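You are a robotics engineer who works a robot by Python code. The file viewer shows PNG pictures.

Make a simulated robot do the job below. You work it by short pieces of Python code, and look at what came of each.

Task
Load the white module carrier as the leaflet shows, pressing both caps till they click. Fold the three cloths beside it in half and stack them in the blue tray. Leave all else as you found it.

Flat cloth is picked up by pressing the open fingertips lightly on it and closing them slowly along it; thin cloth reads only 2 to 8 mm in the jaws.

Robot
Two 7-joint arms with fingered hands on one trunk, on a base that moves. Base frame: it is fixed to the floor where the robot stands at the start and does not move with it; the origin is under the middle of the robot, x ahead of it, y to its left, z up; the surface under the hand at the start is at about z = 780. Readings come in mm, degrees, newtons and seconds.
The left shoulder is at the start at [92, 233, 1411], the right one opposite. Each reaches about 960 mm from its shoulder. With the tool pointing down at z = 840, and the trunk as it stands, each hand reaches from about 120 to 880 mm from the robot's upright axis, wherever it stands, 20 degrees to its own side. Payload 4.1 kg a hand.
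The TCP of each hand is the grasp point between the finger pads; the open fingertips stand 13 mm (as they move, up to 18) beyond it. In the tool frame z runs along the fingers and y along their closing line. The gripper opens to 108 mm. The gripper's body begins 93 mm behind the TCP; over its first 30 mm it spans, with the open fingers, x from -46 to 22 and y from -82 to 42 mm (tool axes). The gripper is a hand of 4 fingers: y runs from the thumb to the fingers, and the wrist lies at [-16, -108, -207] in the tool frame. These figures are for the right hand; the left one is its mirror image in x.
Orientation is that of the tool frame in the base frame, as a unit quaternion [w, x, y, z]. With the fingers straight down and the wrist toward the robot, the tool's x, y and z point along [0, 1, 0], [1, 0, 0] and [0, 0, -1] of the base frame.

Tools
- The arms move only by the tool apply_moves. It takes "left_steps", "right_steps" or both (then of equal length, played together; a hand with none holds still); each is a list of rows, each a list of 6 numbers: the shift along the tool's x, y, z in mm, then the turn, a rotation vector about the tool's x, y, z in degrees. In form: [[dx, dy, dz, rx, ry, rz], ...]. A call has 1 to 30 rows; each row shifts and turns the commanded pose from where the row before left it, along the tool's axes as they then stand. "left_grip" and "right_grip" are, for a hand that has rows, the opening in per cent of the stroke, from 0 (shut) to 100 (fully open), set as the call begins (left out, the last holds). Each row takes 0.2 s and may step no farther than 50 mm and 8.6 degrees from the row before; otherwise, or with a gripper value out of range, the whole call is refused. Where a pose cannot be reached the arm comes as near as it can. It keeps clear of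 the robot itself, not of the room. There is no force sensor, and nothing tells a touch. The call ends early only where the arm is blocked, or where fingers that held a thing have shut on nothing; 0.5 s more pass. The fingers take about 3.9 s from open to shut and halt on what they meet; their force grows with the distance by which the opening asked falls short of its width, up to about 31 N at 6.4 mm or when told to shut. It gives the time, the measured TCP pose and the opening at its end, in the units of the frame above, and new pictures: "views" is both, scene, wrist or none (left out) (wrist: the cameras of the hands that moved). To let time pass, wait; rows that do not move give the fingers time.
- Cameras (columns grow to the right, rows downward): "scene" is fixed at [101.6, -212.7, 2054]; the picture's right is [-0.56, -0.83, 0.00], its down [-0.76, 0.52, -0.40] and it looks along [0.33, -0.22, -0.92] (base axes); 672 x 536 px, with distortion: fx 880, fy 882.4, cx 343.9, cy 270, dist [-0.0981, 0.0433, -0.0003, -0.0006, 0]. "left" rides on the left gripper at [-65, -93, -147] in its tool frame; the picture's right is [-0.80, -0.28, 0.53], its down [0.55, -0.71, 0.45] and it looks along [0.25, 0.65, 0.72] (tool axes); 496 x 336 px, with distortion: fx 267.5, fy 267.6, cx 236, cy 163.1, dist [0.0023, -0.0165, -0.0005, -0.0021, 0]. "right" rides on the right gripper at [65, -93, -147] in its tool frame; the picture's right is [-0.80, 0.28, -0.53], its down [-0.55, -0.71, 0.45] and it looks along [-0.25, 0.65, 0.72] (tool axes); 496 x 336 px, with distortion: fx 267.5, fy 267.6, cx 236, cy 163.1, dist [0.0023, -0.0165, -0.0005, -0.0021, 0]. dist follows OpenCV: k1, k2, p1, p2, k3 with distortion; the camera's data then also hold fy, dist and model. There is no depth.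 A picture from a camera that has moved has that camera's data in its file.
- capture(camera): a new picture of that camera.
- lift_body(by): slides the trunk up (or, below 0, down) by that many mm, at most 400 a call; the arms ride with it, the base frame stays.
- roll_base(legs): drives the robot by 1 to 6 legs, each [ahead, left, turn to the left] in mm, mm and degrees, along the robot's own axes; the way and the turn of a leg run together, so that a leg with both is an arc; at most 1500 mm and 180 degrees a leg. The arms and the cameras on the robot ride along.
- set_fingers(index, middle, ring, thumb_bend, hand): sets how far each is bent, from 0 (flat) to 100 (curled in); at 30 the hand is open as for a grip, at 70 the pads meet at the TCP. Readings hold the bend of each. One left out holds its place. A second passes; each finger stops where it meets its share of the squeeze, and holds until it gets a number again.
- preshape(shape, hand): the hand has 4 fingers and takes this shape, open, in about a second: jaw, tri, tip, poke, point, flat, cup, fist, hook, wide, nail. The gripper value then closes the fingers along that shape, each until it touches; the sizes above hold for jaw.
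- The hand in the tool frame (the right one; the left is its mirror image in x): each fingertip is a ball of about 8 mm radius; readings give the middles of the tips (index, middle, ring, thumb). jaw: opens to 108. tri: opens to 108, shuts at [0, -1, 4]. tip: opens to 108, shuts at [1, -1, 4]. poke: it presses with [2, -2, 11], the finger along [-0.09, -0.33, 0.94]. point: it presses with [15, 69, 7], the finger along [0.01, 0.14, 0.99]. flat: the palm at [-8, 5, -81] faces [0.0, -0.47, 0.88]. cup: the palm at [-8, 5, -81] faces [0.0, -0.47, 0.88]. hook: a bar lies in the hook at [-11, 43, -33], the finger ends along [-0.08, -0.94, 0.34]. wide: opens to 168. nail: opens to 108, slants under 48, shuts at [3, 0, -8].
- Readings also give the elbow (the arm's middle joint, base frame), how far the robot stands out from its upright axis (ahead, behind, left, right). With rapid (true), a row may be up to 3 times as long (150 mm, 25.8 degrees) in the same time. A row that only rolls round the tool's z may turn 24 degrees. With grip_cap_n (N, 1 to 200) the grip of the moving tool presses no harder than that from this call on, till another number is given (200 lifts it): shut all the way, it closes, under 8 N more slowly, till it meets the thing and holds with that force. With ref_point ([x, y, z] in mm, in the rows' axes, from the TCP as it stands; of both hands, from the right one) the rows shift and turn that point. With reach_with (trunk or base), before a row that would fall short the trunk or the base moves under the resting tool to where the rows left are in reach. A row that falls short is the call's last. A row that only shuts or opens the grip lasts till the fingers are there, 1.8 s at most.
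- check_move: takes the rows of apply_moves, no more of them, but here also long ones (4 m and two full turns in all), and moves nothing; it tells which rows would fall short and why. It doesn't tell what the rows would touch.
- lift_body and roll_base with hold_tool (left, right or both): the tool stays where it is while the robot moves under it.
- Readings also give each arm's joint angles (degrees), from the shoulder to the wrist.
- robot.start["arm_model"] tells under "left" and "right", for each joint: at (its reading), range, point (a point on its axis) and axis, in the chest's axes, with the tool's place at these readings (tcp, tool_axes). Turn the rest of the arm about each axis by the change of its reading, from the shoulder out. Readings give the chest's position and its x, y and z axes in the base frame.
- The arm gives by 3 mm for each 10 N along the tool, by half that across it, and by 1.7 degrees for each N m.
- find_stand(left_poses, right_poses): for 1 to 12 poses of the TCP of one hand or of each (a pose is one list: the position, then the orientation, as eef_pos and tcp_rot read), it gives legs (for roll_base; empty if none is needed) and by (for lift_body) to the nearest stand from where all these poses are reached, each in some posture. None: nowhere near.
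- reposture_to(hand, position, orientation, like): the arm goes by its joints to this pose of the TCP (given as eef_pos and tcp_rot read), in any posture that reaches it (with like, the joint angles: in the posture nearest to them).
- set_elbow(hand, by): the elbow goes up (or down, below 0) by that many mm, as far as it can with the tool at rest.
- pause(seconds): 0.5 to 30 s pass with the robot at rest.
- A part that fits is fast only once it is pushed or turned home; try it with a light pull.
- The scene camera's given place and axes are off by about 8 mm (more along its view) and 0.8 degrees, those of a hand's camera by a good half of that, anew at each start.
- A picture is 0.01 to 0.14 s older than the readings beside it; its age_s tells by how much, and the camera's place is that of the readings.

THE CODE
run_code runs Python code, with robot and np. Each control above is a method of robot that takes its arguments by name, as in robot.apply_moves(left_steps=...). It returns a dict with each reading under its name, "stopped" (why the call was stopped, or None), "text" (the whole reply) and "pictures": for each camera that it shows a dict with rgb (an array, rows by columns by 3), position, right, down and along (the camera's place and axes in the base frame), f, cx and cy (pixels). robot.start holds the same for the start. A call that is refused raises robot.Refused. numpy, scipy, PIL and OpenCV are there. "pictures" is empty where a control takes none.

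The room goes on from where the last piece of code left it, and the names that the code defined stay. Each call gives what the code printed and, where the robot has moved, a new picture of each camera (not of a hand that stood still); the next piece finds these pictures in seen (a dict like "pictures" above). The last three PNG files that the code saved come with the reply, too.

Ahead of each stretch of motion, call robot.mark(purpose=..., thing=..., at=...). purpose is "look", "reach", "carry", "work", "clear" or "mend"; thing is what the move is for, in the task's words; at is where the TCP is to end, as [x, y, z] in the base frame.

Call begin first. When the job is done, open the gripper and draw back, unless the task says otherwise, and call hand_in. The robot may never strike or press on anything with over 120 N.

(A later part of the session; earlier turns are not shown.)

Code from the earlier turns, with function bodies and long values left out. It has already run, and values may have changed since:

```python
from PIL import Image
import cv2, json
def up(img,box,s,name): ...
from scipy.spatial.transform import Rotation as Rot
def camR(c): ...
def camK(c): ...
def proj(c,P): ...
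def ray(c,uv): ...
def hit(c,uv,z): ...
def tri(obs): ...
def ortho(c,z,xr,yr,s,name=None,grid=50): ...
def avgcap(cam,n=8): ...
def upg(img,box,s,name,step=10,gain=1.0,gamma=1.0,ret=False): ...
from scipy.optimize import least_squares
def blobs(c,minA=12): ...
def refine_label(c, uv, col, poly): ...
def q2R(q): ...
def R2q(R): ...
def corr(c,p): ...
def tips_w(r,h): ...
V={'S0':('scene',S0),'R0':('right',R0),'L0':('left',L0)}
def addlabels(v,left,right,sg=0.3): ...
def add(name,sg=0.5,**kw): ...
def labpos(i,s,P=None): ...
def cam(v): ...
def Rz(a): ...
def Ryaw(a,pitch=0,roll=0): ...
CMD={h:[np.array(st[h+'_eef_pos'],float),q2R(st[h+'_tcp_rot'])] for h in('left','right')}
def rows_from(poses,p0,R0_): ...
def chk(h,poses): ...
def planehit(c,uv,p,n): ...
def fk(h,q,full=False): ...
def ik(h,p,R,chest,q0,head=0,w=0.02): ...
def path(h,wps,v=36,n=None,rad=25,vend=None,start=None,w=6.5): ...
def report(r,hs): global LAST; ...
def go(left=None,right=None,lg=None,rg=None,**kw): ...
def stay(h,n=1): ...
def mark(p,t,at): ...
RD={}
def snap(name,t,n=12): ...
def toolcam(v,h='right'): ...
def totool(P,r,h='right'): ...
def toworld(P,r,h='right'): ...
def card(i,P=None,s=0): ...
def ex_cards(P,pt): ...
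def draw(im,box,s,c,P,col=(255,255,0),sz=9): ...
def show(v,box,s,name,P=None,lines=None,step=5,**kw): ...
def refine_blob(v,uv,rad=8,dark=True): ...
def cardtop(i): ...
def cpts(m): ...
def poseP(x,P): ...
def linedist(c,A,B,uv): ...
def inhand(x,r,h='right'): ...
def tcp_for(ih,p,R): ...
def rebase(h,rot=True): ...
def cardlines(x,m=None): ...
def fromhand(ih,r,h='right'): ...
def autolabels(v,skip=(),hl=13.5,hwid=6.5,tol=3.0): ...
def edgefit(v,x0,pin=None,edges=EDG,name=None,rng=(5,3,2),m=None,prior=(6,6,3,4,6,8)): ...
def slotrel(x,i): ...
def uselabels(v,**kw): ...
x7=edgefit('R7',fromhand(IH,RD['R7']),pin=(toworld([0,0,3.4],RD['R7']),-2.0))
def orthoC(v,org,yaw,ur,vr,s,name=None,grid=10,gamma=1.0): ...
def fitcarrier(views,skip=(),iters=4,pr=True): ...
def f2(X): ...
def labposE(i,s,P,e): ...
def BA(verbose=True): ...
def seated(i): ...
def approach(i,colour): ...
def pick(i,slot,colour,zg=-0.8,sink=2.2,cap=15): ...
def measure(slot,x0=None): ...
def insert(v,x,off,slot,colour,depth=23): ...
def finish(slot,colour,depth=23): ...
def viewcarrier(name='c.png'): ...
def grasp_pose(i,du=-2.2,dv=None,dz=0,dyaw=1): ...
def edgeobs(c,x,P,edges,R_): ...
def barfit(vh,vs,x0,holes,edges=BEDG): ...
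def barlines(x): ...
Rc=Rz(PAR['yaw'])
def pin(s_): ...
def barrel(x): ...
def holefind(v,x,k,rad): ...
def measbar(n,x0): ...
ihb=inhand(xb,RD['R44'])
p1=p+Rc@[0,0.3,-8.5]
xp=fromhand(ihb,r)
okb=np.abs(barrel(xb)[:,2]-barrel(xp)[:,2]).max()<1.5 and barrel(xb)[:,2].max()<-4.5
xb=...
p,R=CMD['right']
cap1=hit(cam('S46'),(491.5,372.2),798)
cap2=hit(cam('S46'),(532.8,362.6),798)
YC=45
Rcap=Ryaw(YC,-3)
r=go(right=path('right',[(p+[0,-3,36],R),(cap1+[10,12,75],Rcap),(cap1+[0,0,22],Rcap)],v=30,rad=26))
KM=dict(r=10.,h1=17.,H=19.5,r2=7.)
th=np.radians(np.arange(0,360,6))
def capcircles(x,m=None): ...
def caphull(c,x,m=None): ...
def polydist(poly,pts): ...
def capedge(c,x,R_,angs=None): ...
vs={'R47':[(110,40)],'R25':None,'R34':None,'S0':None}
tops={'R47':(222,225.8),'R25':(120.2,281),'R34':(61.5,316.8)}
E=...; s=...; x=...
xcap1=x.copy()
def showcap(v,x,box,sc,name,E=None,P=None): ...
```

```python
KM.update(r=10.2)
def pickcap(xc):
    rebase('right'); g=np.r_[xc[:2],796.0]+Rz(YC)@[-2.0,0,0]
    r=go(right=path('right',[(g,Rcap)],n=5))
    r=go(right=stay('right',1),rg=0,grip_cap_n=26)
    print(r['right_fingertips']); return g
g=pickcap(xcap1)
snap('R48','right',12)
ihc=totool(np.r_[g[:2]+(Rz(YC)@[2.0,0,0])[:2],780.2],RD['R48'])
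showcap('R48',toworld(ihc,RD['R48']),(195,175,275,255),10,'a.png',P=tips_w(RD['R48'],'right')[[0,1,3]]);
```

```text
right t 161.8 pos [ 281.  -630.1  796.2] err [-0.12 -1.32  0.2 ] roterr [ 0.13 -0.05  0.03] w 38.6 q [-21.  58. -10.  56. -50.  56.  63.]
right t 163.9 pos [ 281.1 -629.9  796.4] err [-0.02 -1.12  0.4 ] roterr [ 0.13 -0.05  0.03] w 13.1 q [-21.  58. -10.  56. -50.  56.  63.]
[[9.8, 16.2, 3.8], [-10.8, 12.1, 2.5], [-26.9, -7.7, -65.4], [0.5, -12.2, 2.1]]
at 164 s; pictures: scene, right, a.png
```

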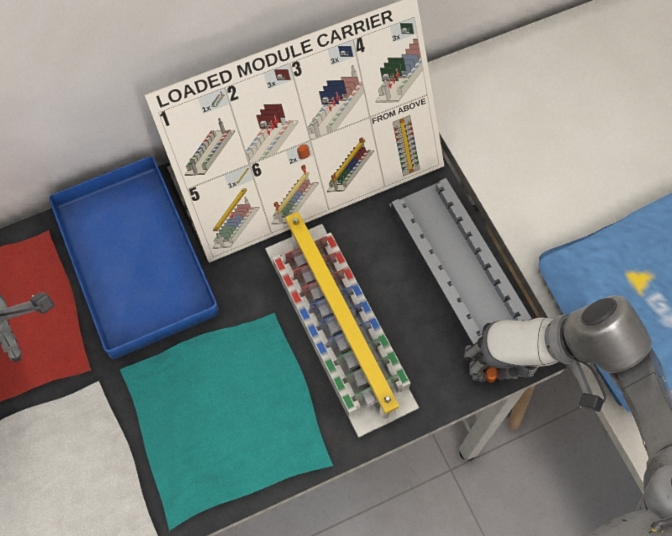

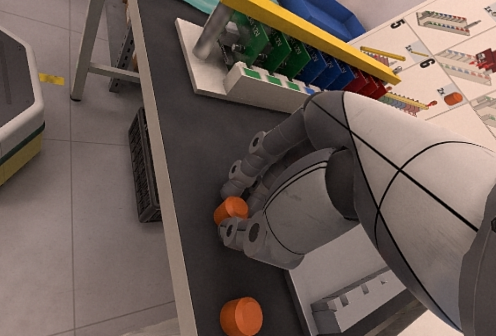

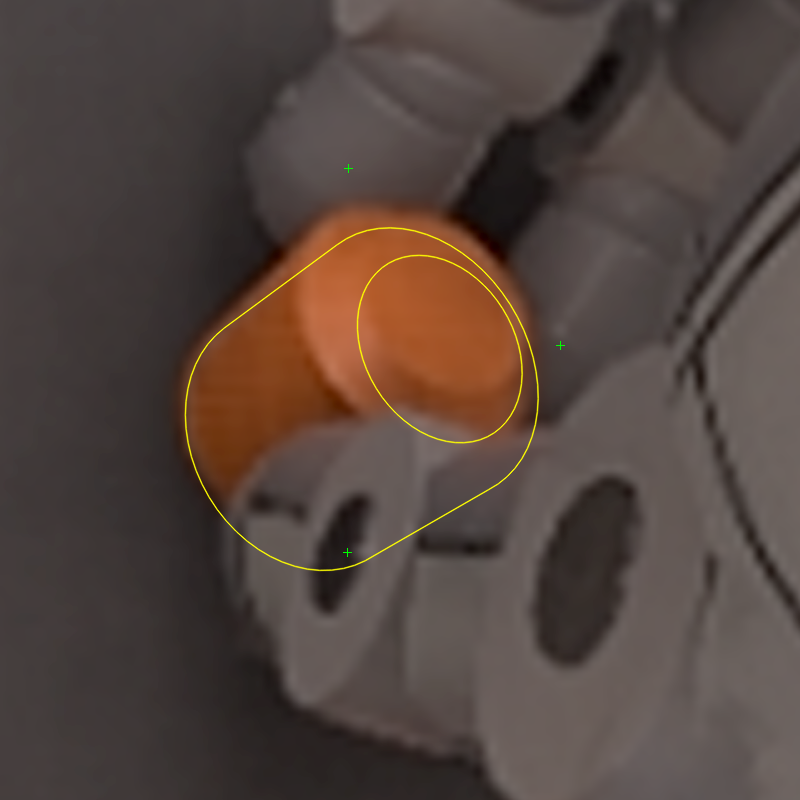

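```python
snap('R48','right',32); snap('S48','scene',24)
show('R48',(205,185,260,240),20,'a.png',None,None,step=5,gain=1.3)
show('S48',(470,355,515,395),20,'b.png',None,None,step=5,gain=1.2)
```

```text
at 164 s; pictures: a.png, b.png
```

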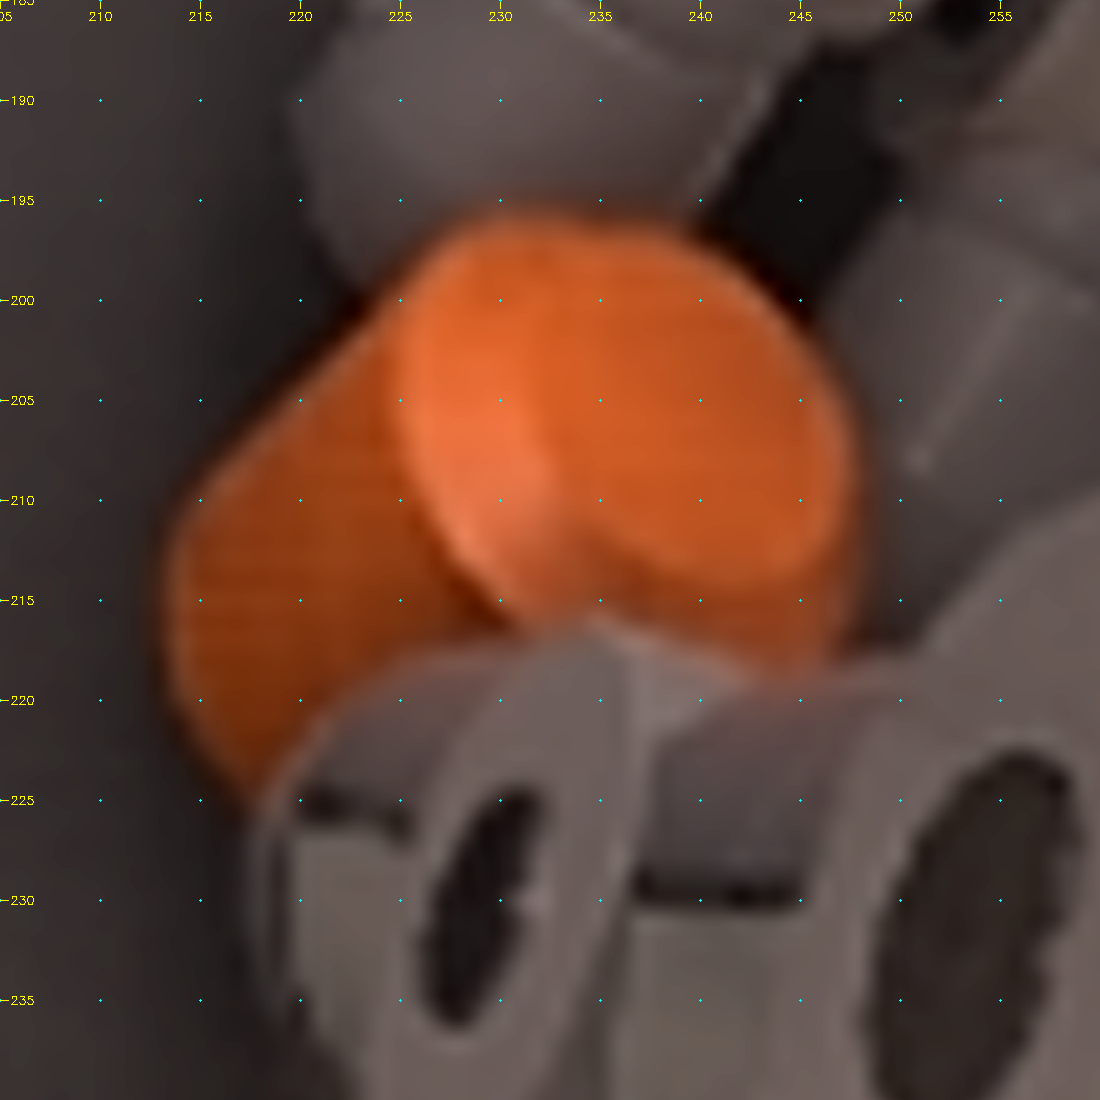

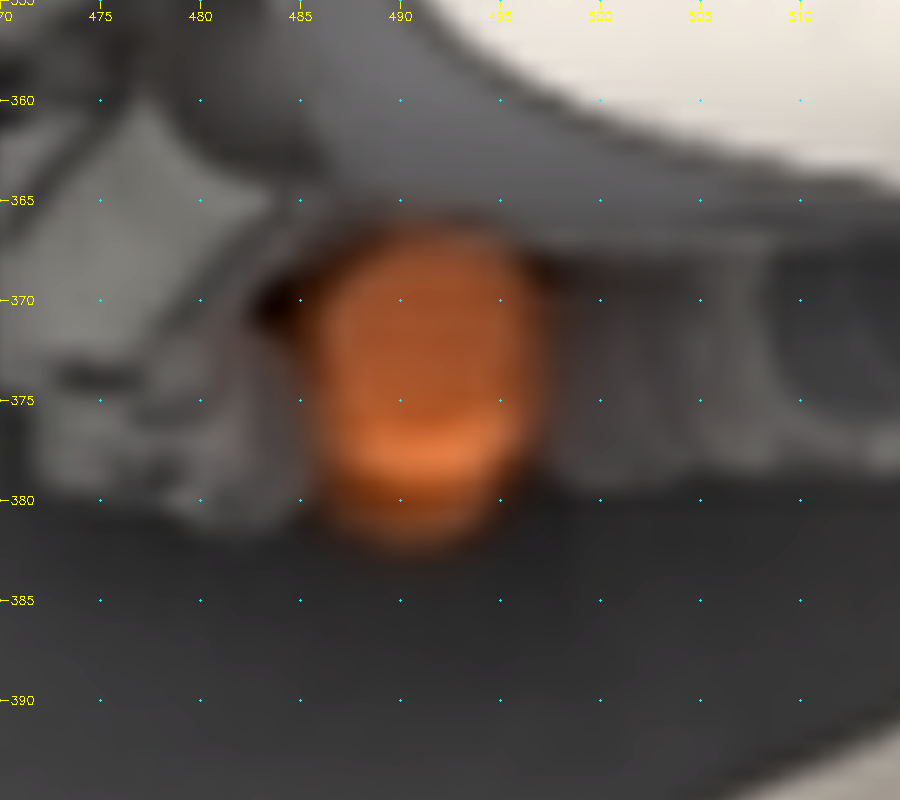

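```python
def curvedist(poly,pts):
    a=poly; b=np.roll(poly,-1,0); d=b-a; t=np.clip(((pts[:,None]-a[None])*d[None]).sum(2)/(d*d).sum(1),0,1)
    e=pts[:,None]-(a[None]+t[...,None]*d[None]); dist=np.linalg.norm(e,axis=2); j=dist.argmin(1)
    return dist.min(1)*np.sign(polydist(poly,pts))
def capfit(x0,data,prior=(3,3,3,15,15),zprior=None):
    def f(X):
        r=[]
        for v_,kind,pts,sg in data:
            c=cam(v_); pts=np.array(pts,float)
            if kind=='sil': r.append(polydist(caphull(c,X),pts)/sg)
            elif kind=='topc': r.append((proj(c,capcircles(X)[2].mean(0))-pts)/sg)
            else: r.append(curvedist(proj(c,capcircles(X)[kind]),pts)/sg)
        r.append((X-x0)/np.array(prior))
        return np.concatenate(r)
    s=least_squares(f,x0,loss='soft_l1',f_scale=1.5); print('capfit',s.x,np.sqrt(np.diag(np.linalg.inv(s.jac.T@s.jac))),np.round(s.fun[:-5],1)); return s.x
KM.update(r=10.0,h1=16.2,H=19.0,r2=7.0)
data=[('R48',2,[(231,202),(231.6,206),(233,209.5),(236,212.3),(239,213.8),(242,214.2),(245,213.2),(247.3,209.5),(247.3,205),(244.3,200),(240,196.7)],0.4),
 ('R48',1,[(224.7,203),(225,207),(226.5,211),(229,214.3),(231,216),(227.5,196.8),(231,195.6)],0.4),
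 ('R48','sil',[(224,200),(220,204),(216,208),(213.3,213),(213.1,217),(214,221),(216.3,225),(248,212),(247.6,216)],0.4),
 ('S48','topc',(491.2,371.4),0.35),('S48','sil',[(490.7,382.3),(487,381),(494,380.8),(491.3,366)],0.4)]
xc=capfit(np.r_[xcap1,0,0],data)
def capaxis(x): return Rot.from_rotvec(np.radians([x[3],x[4],0])).as_matrix()[:,2]
print(totool(xc[:3],RD['R48']),capaxis(xc)@q2R(RD['R48']['right_tcp_rot']))
Image.fromarray(np.hstack([showcap('R48',xc,(205,185,260,240),12,None),showcap('S48',xc,(470,350,525,405),12,None)])).save('a.png')
```

```text
capfit [ 281.15 -626.92  781.97   -6.44    3.81] [0.47 0.29 0.53 0.89 0.91] [-1.1 -0.8  0.4  0.1 -0.2 -0.6 -0.4  0.7  2.5  2.7  2.9  0.2  0.7  1.1  0.7  0.   0.  -0.7  0.2 -0.1 -0.4  0.1  1.   1.9  2.4 -0.6  0.3  0.2  1.9  0.7  0.5
 -1.2  0.4]
[ 2.08  1.42 14.51] [ 0.03  0.18 -0.98]
at 164 s; pictures: a.png
```

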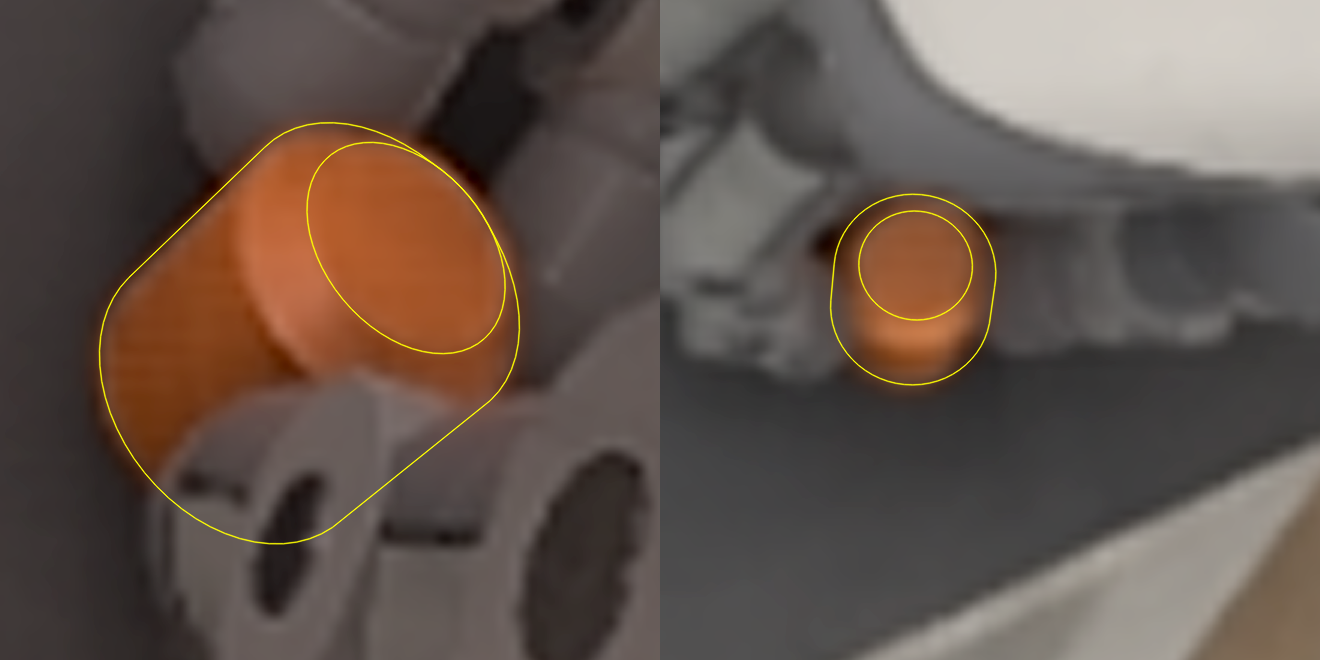

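```python
def capih(xc,r): Rt=q2R(r['right_tcp_rot']); return totool(xc[:3],r),capaxis(xc)@Rt
def tcp_cap(ih,base,Rnear):
    a=Rnear@ih[1]; ax=np.cross(a,[0,0,1]); ang=np.arcsin(np.linalg.norm(ax)); R=Rot.from_rotvec(ax/(np.linalg.norm(ax)+1e-9)*ang).as_matrix()@Rnear
    return np.asarray(base)-R@ih[0],R
def cap_from(ih,r):
    a=q2R(r['right_tcp_rot'])@ih[1]; ax=np.cross([0,0,1],a); rv=np.degrees(ax/(np.linalg.norm(ax)+1e-9)*np.arcsin(np.linalg.norm(ax))); return np.r_[toworld(ih[0],r),rv[:2]]
ih=capih(xc,RD['R48']); rebase('right'); p0,R0_=CMD['right']
p,R=tcp_cap(ih,pin(1)+[0,0,7],Rcap)
mark('carry','cap',p)
r=go(right=path('right',[(p0+[8,0,70],R0_),([p[0]-120,p[1]-35,p[2]+20],R),(p+[0,0,18],R),(p,R)],v=36,rad=40))
print(r['right_fingertips'])
snap('R49','right',32); snap('S49','scene',24)
xp=cap_from(ih,r); print(xp-np.r_[pin(1),0,0])
Image.fromarray(np.hstack([showcap('R49',xp,(195,180,270,255),9,None,P=[pin(1)]),showcap('S49',xp,(270,185,320,235),13.5,None,P=[pin(1)])])).save('a.png')
show('R49',(205,185,260,240),20,'b.png',None,None,step=5,gain=1.2)
print([(o[0],o[1],float(o[2]),float(o[3])) for o in autolabels('R49') if o[7]])
```

```text
right t 167.6 pos [ 626.2 -506.6  893.4] err [ 0.89  0.32 -0.47] roterr [-0.05  0.04 -0.05] w 12.9 q [ 24.  53. -29.  41. -58.  57.  88.]
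[[9.8, 15.2, 4.4], [-11.0, 10.8, 3.3], [-27.2, -3.4, -70.6], [-0.4, -13.5, 2.1]]
[ 0.89  0.33  6.54  0.05 -0.01]
[(0, -1, -0.71, -0.03), (1, 1, -1.03, 0.19), (2, 1, -0.27, 0.07)]
at 168 s; pictures: scene, right, a.png, b.png
```

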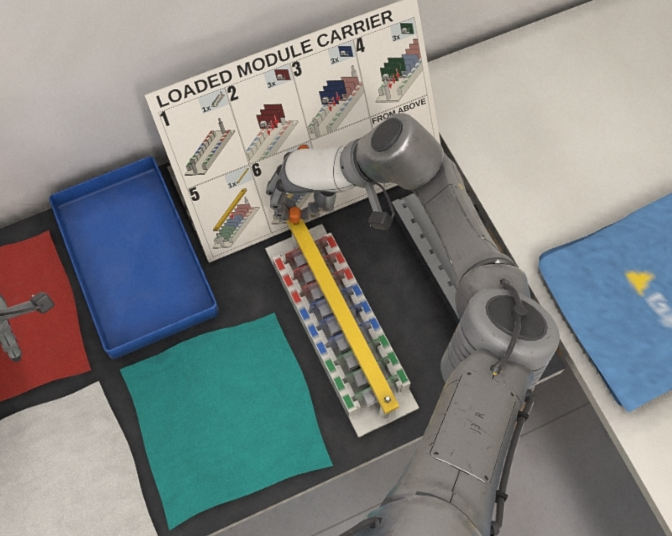

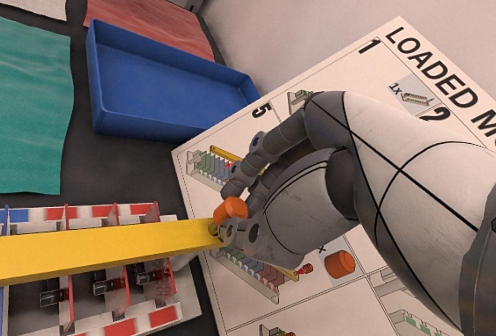

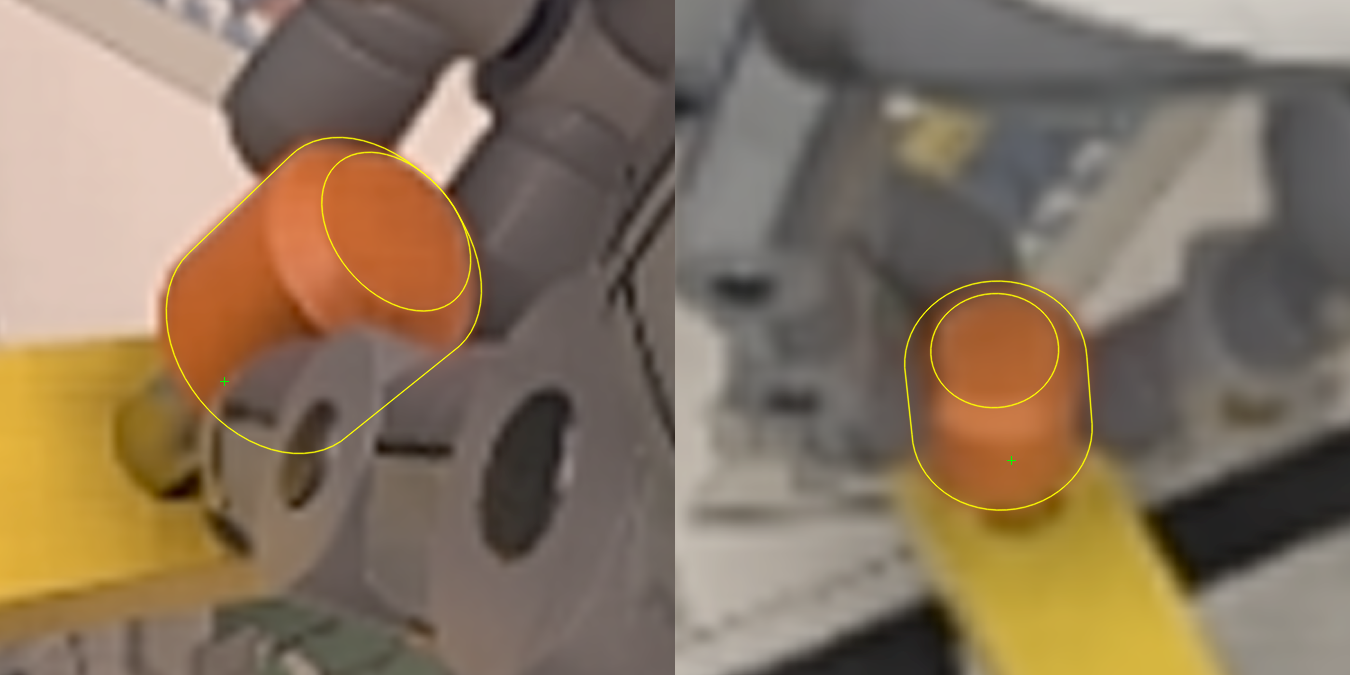

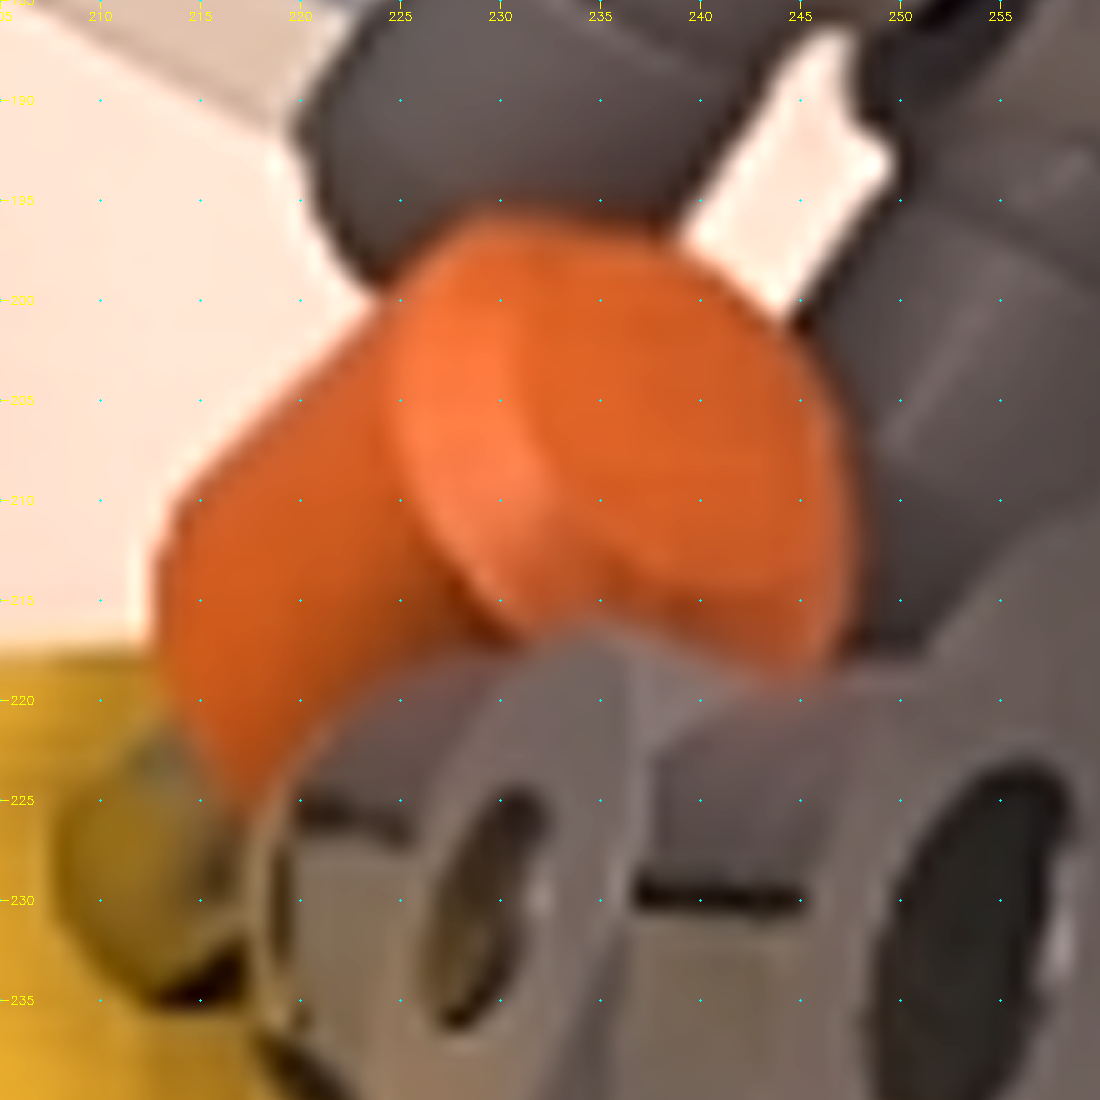

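```python
show('S49',(280,198,310,228),30,'a.png',None,None,step=2,gain=1.1)
im=upg(V['R49'][1]['rgb'],(150,190,250,290),10,None,5,ret=True); c=cam('R49')
for z_,r_ in ((0,2.3),(-1.5,3.5),(-10.6,3.5),(-10.6,5)):
    cv2.polylines(im,[np.round((proj(c,pin(1)+np.c_[r_*np.cos(th),r_*np.sin(th),0*th+z_])-[150,190])*160).astype(np.int32)],True,(0,255,0),1,cv2.LINE_AA,shift=4)
Image.fromarray(im).save('b.png')
print([o[:8] for o in autolabels('R49')])
```

```text
[(0, 1, np.float64(-1.72), np.float64(0.15), 151, np.float64(5.26), np.float64(2.61), np.False_), (0, -1, np.float64(-0.71), np.float64(-0.03), 188, np.float64(5.57), np.float64(2.8), np.True_), (1, 1, np.float64(-1.03), np.float64(0.19), 161, np.float64(5.66), np.float64(2.88), np.True_), (2, 1, np.float64(-0.27), np.float64(0.07), 172, np.float64(5.61), np.float64(2.87), np.True_)]
at 168 s; pictures: a.png, b.png
```

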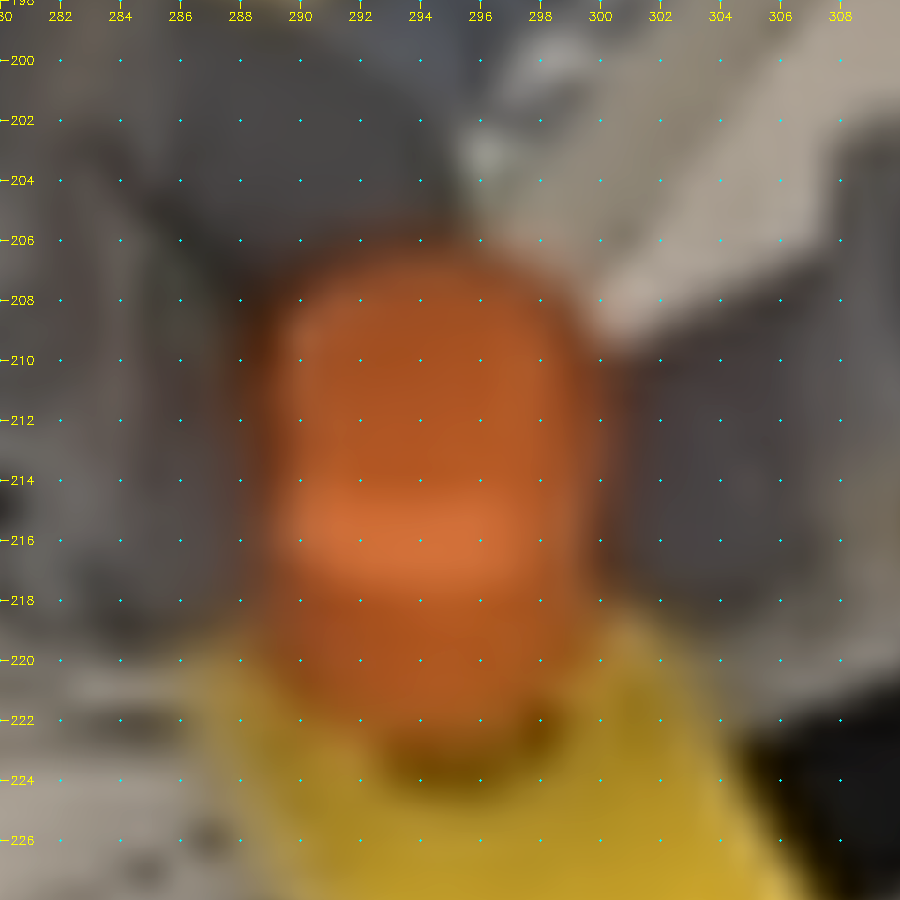

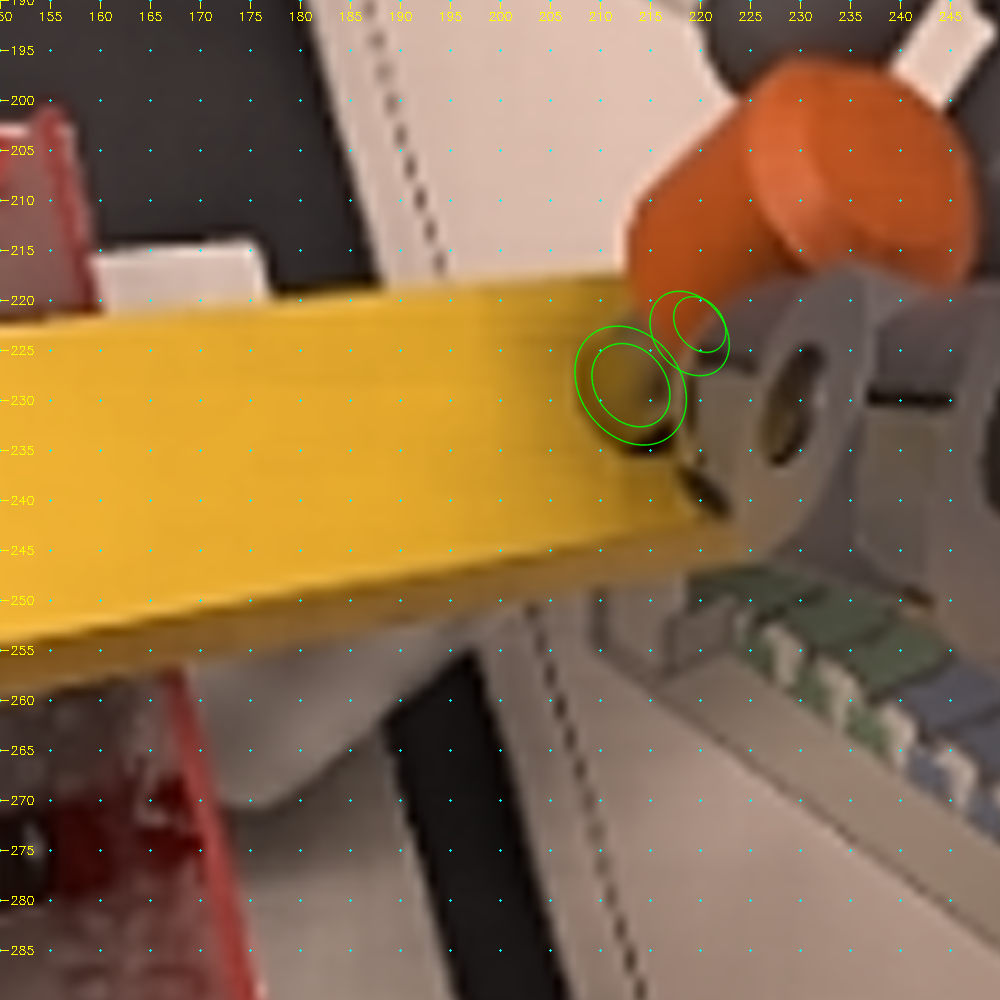

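```python
data=[('R49',2,[(230.6,202),(231.2,206),(232.8,209.5),(235.7,212.4),(239,214),(242,214.3),(244.5,213.3),(246.8,205),(243.5,200.8),(239.2,197.5)],0.4),
 ('R49',1,[(224.3,203),(224.7,207),(226.3,211),(229,214.7),(231,216.5),(227.3,196.8),(230.5,195.7)],0.4),
 ('R49','sil',[(224,200),(220,203.8),(216,207.7),(212.7,213),(212.4,217),(213.7,221),(216,225),(248.1,212),(247.7,216)],0.4),
 ('S49','topc',(293.9,210.8),0.5),('S49','sil',[(294.5,223),(290,221),(299,220.3),(294,206.2),(298.5,207.8),(289.3,207.5)],0.4)]
xc=capfit(xp,data); print(xc-np.r_[pin(1),0,0])
ih=capih(xc,RD['R49']); rebase('right'); p0,R0_=CMD['right']
mark('work','cap',pin(1)+[0,0,5])
tg=pin(1)+Rc@[-0.4,0,0]
pa,R=tcp_cap(ih,tg+[0,0,2.5],R0_); pb=pa+[0,0,-7]
r=go(right=[((p0+pa)/2,R),(pa,R),(pa+[0,0,-2.5],R),(pa+[0,0,-5],R),(pb,R)])
print(r['right_fingertips'])
snap('R50','right',24); snap('S50','scene',16)
xp=cap_from(ih,r); print(xp-np.r_[pin(1),0,0])
Image.fromarray(np.hstack([showcap('R50',xp,(195,180,270,255),9,None,P=[pin(1)]),showcap('S50',xp,(270,185,320,235),13.5,None,P=[pin(1)])])).save('a.png')
```

```text
capfit [ 626.22 -502.25  879.78   -0.51    0.49] [0.54 0.31 0.55 0.85 0.84] [-1.  -0.7  0.1  0.2 -0.2 -0.5 -0.8  2.1  0.7  0.8  0.2  0.5  0.6  0.5  0.3 -0.1 -0.6 -0.2 -0.  -0.   0.6  1.4  1.3  1.6  0.4  0.9  0.1  0.8 -0.1 -0.8 -2.2
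 -0.3 -0.7  0.8]
[-0.08  0.09  6.88 -0.51  0.49]
right t 169.1 pos [ 625.2 -506.9  881.8] err [-0.57 -0.15 -0.18] roterr [ 0.21 -0.29 -0.12] w 12.7 q [ 24.  51. -29.  39. -58.  57.  85.]
[[9.8, 15.2, 4.4], [-11.0, 10.8, 3.3], [-27.2, -3.4, -70.6], [-0.4, -13.5, 2.1]]
[-0.96 -0.18 -4.71 -0.37 -0.07]
at 169 s; pictures: scene, right, a.png
```

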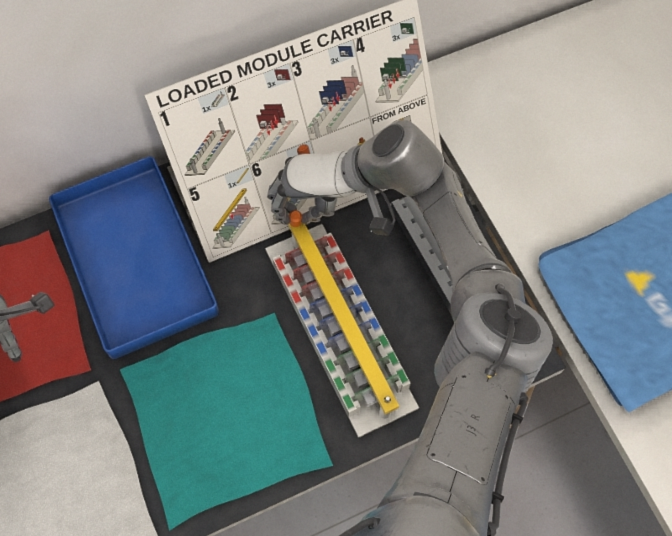

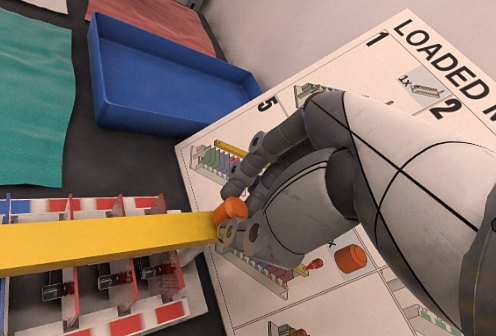

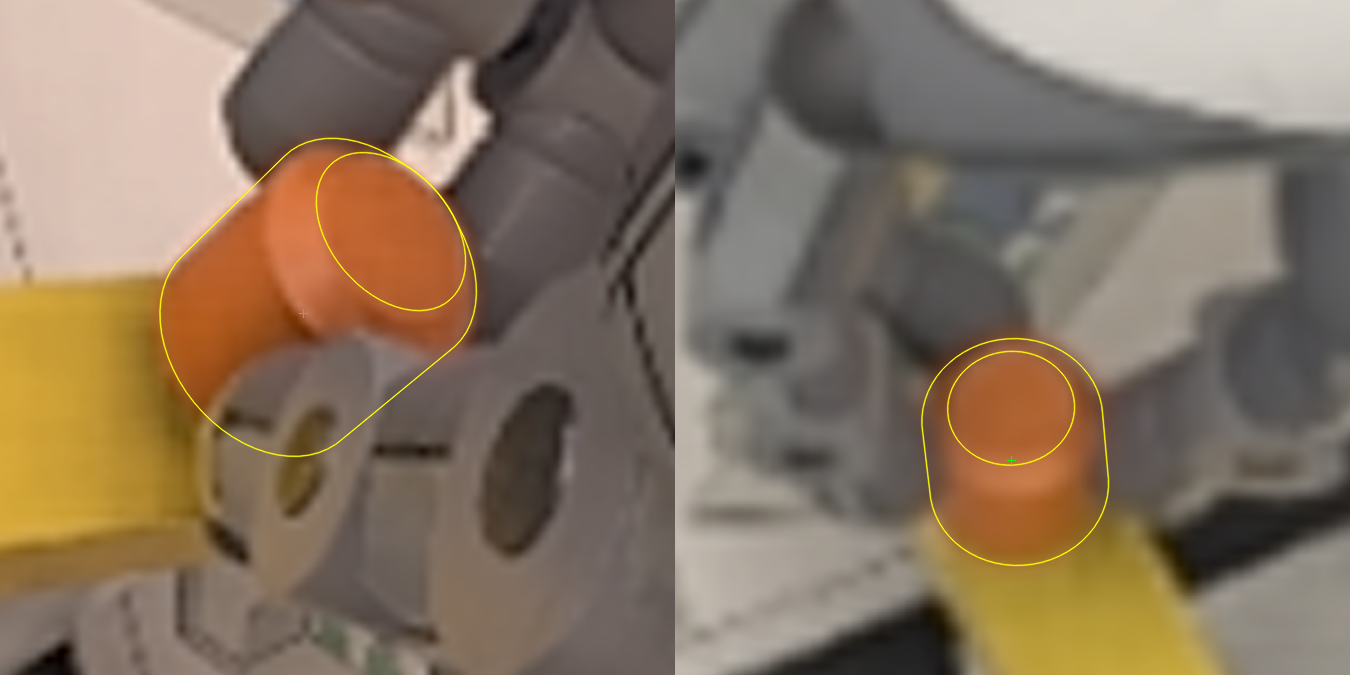

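```python
p,R=CMD['right']; p=p+[0.4,0.1,0]
r=go(right=path('right',[(p+[0,0,-10],R)],n=5))
print(r['right_fingertips'])
snap('R51','right',24); snap('S51','scene',16)
xp=cap_from(ih,r); print(xp-np.r_[pin(1),0,0])
Image.fromarray(np.hstack([showcap('R51',xp,(195,180,270,255),9,None,P=[pin(1)]),showcap('S51',xp,(270,185,320,235),13.5,None,P=[pin(1)])])).save('a.png')
```

```text
right t 170.6 pos [ 626.1 -507.8  876.2] err [-0.07 -1.15  4.22] roterr [ 0.11 -0.25 -0.12] w 12.0 q [ 25.  50. -29.  36. -57.  57.  83.]
[[9.8, 15.2, 4.4], [-8.9, 10.6, 3.7], [-27.2, -3.4, -70.6], [0.8, -12.2, 1.8]]
[ -0.05  -1.05 -10.3   -0.26  -0.11]
at 171 s; pictures: scene, right, a.png
```

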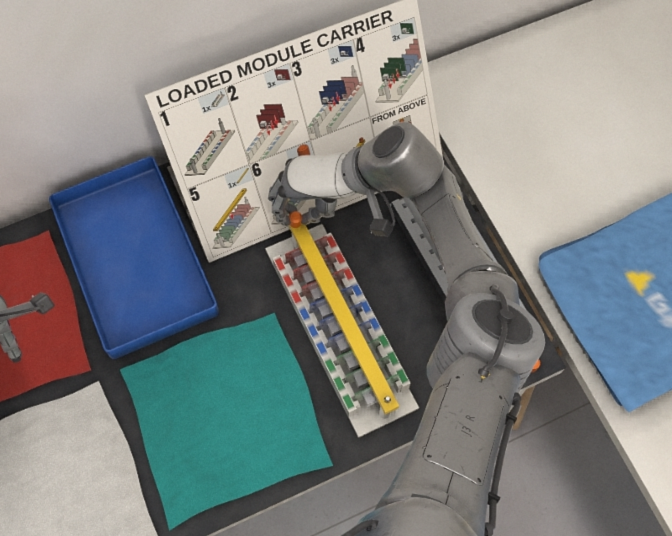

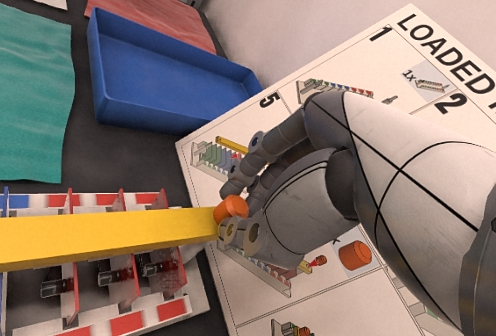

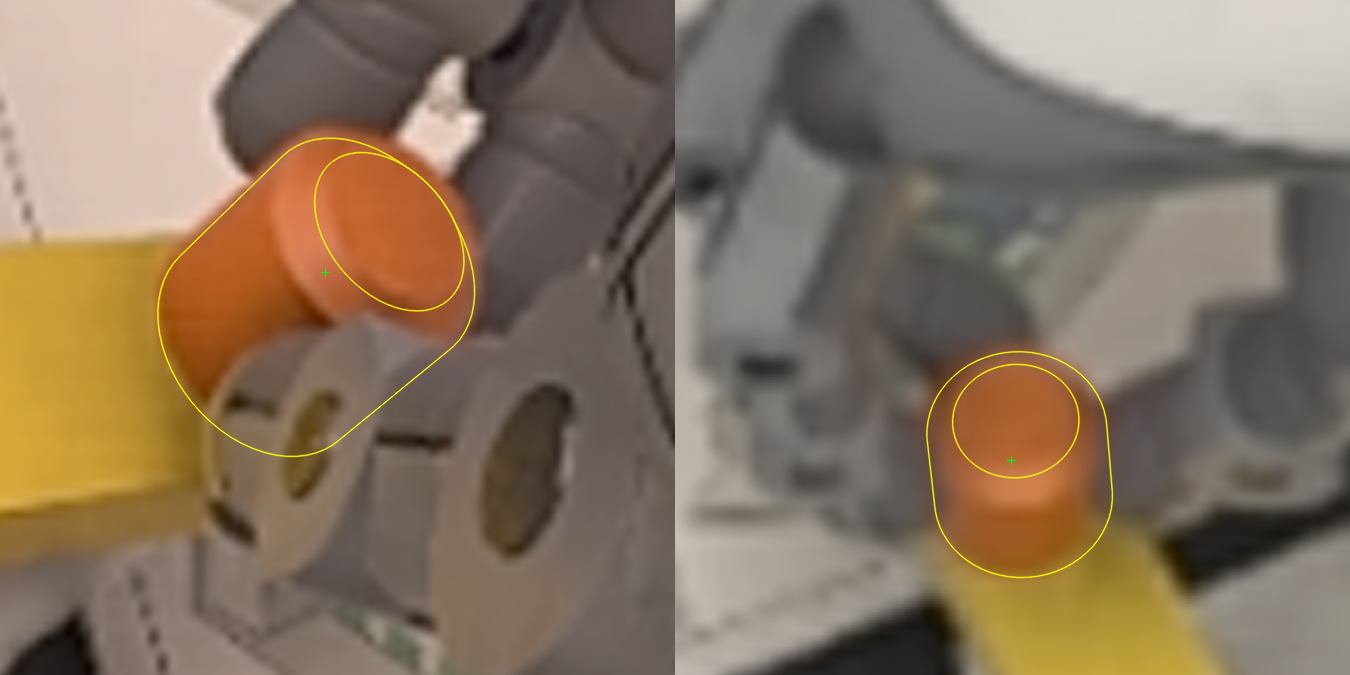

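```python
p,R=CMD['right']; p=p+[0,0,4.6]
mark('clear','cap',p+[0,0,30])
r=go(right=[(p,R),(p,R),(p,R),(p+[0,0,0.5],R)],rg=34)
snap('R52','right',24)
# second cap from the earlier views
c2=np.r_[hit(cam('S0'),(532.8,362.4),799.2)[:2],780.2]
x=c2.copy()
for R_ in (3,2):
    E={'R48':capedge(cam('R48'),x,R_),'R47':capedge(cam('R47'),x,R_),'S0':capedge(cam('S0'),x,R_)}
    s=least_squares(lambda X:np.concatenate([polydist(caphull(cam(v_),np.r_[X,780.2],dict(KM,r=10.3)),e)/0.4 for v_,e in E.items()]),x[:2],loss='cauchy'); x=np.r_[s.x,780.2]
print(c2,x); xcap2=x
mark('reach','cap',xcap2+[0,0,16])
PC=-7; Rcap=Ryaw(YC,PC)
g=np.r_[xcap2[:2],796.6]+Rz(YC)@[-2.0,0,0]
r=go(right=path('right',[(p+[-3,-3,38],R),(g+[25,20,85],Rcap),(g+[0,0,30],Rcap),(g+[0,0,8],Rcap)],v=38,rad=28))
snap('R53','right',16); snap('S53','scene',24)
xh_=np.r_[pin(1)+[0,0,-10.6],0,0]
Image.fromarray(np.hstack([showcap('R52',xh_,(195,175,270,250),7,None),showcap('S53',xh_,(278,195,313,230),15,None),showcap('R53',xcap2,(190,175,265,250),7,None,P=tips_w(r,'right')[[0,1,3]])])).save('a.png')
```

```text
right t 172.5 pos [ 625.9 -506.3  877. ] err [-0.27  0.35 -0.08] roterr [ 0.26 -0.19 -0.11] w 37.2 q [ 25.  51. -29.  38. -57.  57.  84.]
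[ 259.29 -686.56  780.2 ] [ 259.99 -688.73  780.2 ]
right t 176.3 pos [ 257.7 -689.5  804.8] err [-0.88  0.64  0.2 ] roterr [ 0.12 -0.14  0.11] w 37.0 q [-15.  57. -10.  37. -44.  70.  52.]
at 176 s; pictures: scene, right, a.png
```

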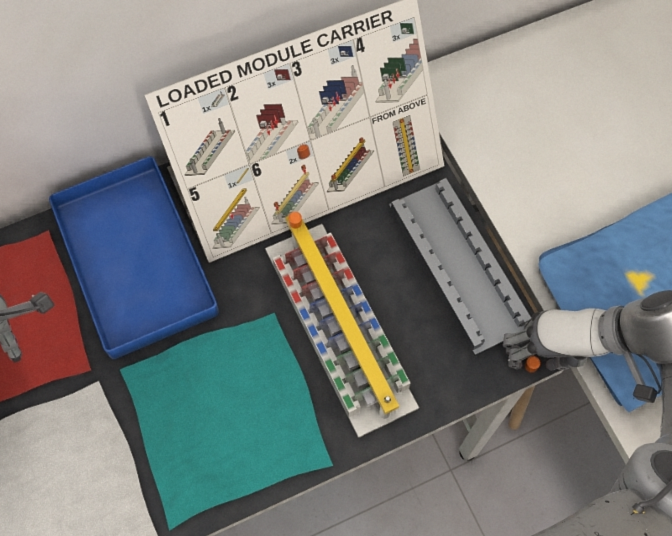

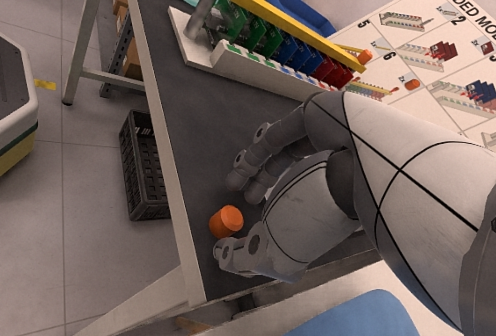

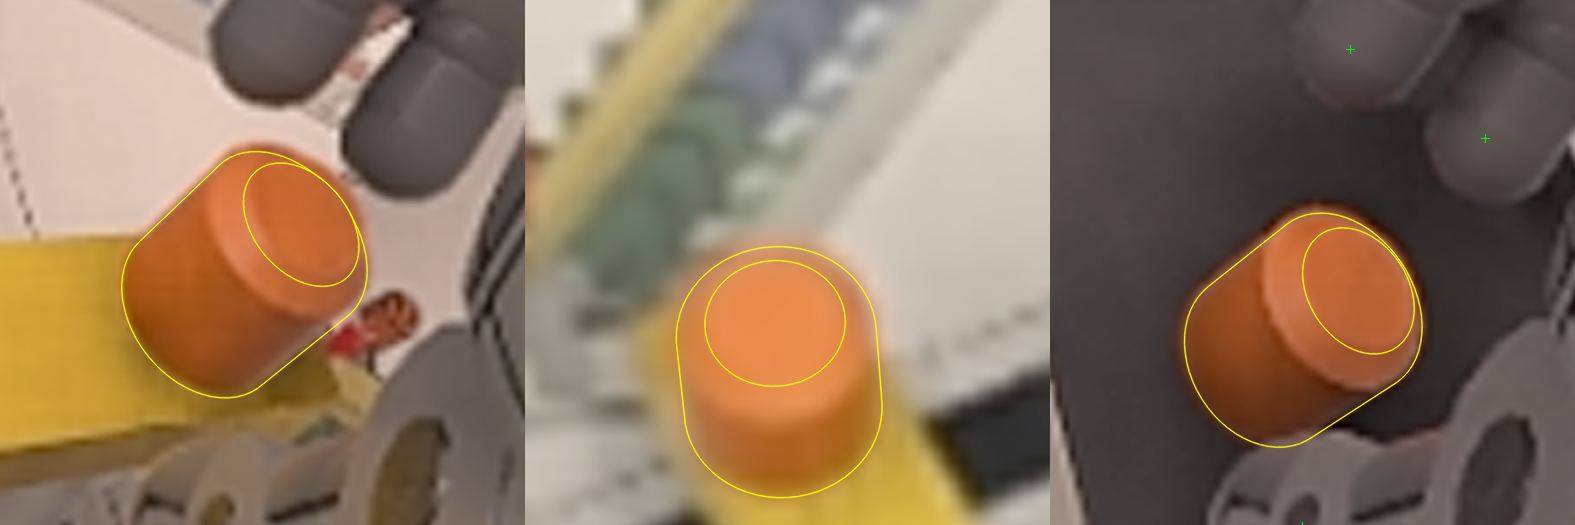

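```python
rebase('right'); g=np.r_[xcap2[:2],797.2]+Rz(YC)@[-2.0,0.3,0]
r=go(right=path('right',[(g,Rcap)],n=3))
r=go(right=stay('right',1),rg=0,grip_cap_n=22)
print(r['right_fingertips'])
snap('R54','right',24); snap('S54','scene',16)
show('R54',(205,185,260,240),16,'a.png',None,cardlines(x7)[:0]+[np.r_[c_,c_[:1]] for c_ in capcircles(xcap2)],step=5,gain=1.3)
```

```text
right t 177.4 pos [ 258.5 -689.5  797.7] err [0.14 0.43 0.5 ] roterr [ 0.23 -0.18  0.11] w 37.0 q [-14.  56. -11.  35. -44.  70.  50.]
right t 179.3 pos [ 258.8 -690.3  798. ] err [ 0.44 -0.37  0.8 ] roterr [ 0.23 -0.18  0.11] w 13.1 q [-14.  56. -11.  34. -44.  71.  50.]
[[10.0, 15.3, 3.9], [-10.6, 12.7, 3.2], [-27.2, -8.1, -65.3], [-0.2, -11.7, 3.2]]
at 179 s; pictures: scene, right, a.png
```

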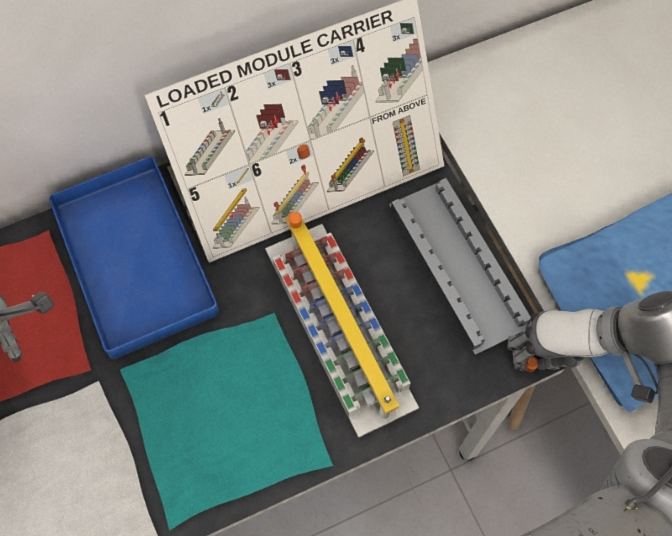

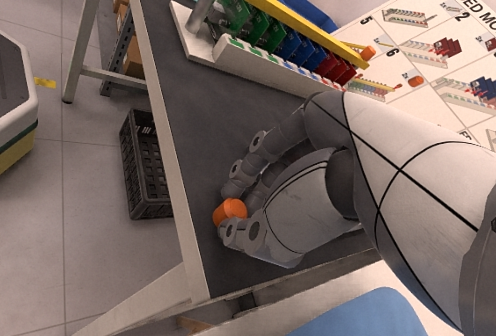

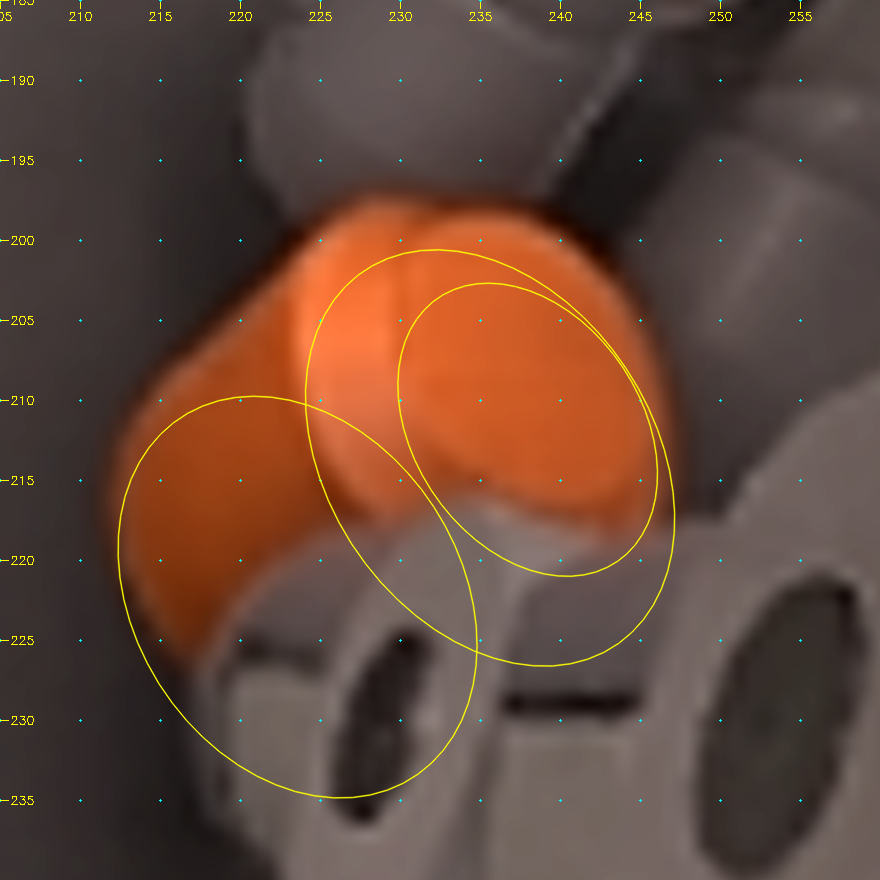

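```python
ih2=(ih[0]+[0,0,1.5],ih[1]); rebase('right'); p0,R0_=CMD['right']
p,R=tcp_cap(ih2,pin(-1)+[0,0,7],Rcap)
mark('carry','cap',p)
r=go(right=path('right',[(p0+[0,8,75],R0_),([p[0]-22,p[1]-75,p[2]+20],R),(p+[0,0,18],R),(p,R)],v=32,rad=36))
print(r['right_fingertips'])
snap('R55','right',32); snap('S55','scene',24)
xp=cap_from(ih2,r); print(xp-np.r_[pin(-1),0,0])
Image.fromarray(np.hstack([showcap('R55',xp,(195,180,270,255),9,None,P=[pin(-1)]),showcap('S55',xp,(362,368,412,418),13.5,None,P=[pin(-1)])])).save('a.png')
show('R55',(205,185,260,240),20,'b.png',None,None,step=5,gain=1.2)
show('S55',(373,380,403,410),30,'c.png',None,None,step=2,gain=1.1)
print([(o[0],o[1],float(o[2]),float(o[3])) for o in autolabels('R55') if o[7]])
```

```text
right t 183.3 pos [ 322.3 -464.1  895.7] err [-0.76 -0.27  0.75] roterr [-0.27  0.04 -0.08] w 9.3 q [-32.  62.  -7.  94. -54.  38.  85.]
[[10.3, 15.2, 5.2], [-10.6, 8.5, 2.6], [-26.8, -3.8, -70.6], [0.4, -11.6, 3.2]]
[-0.72 -0.22  7.77  0.22 -0.17]
[(8, -1, -0.37, -0.53)]
at 183 s; pictures: scene, right, a.png, b.png, c.png
```

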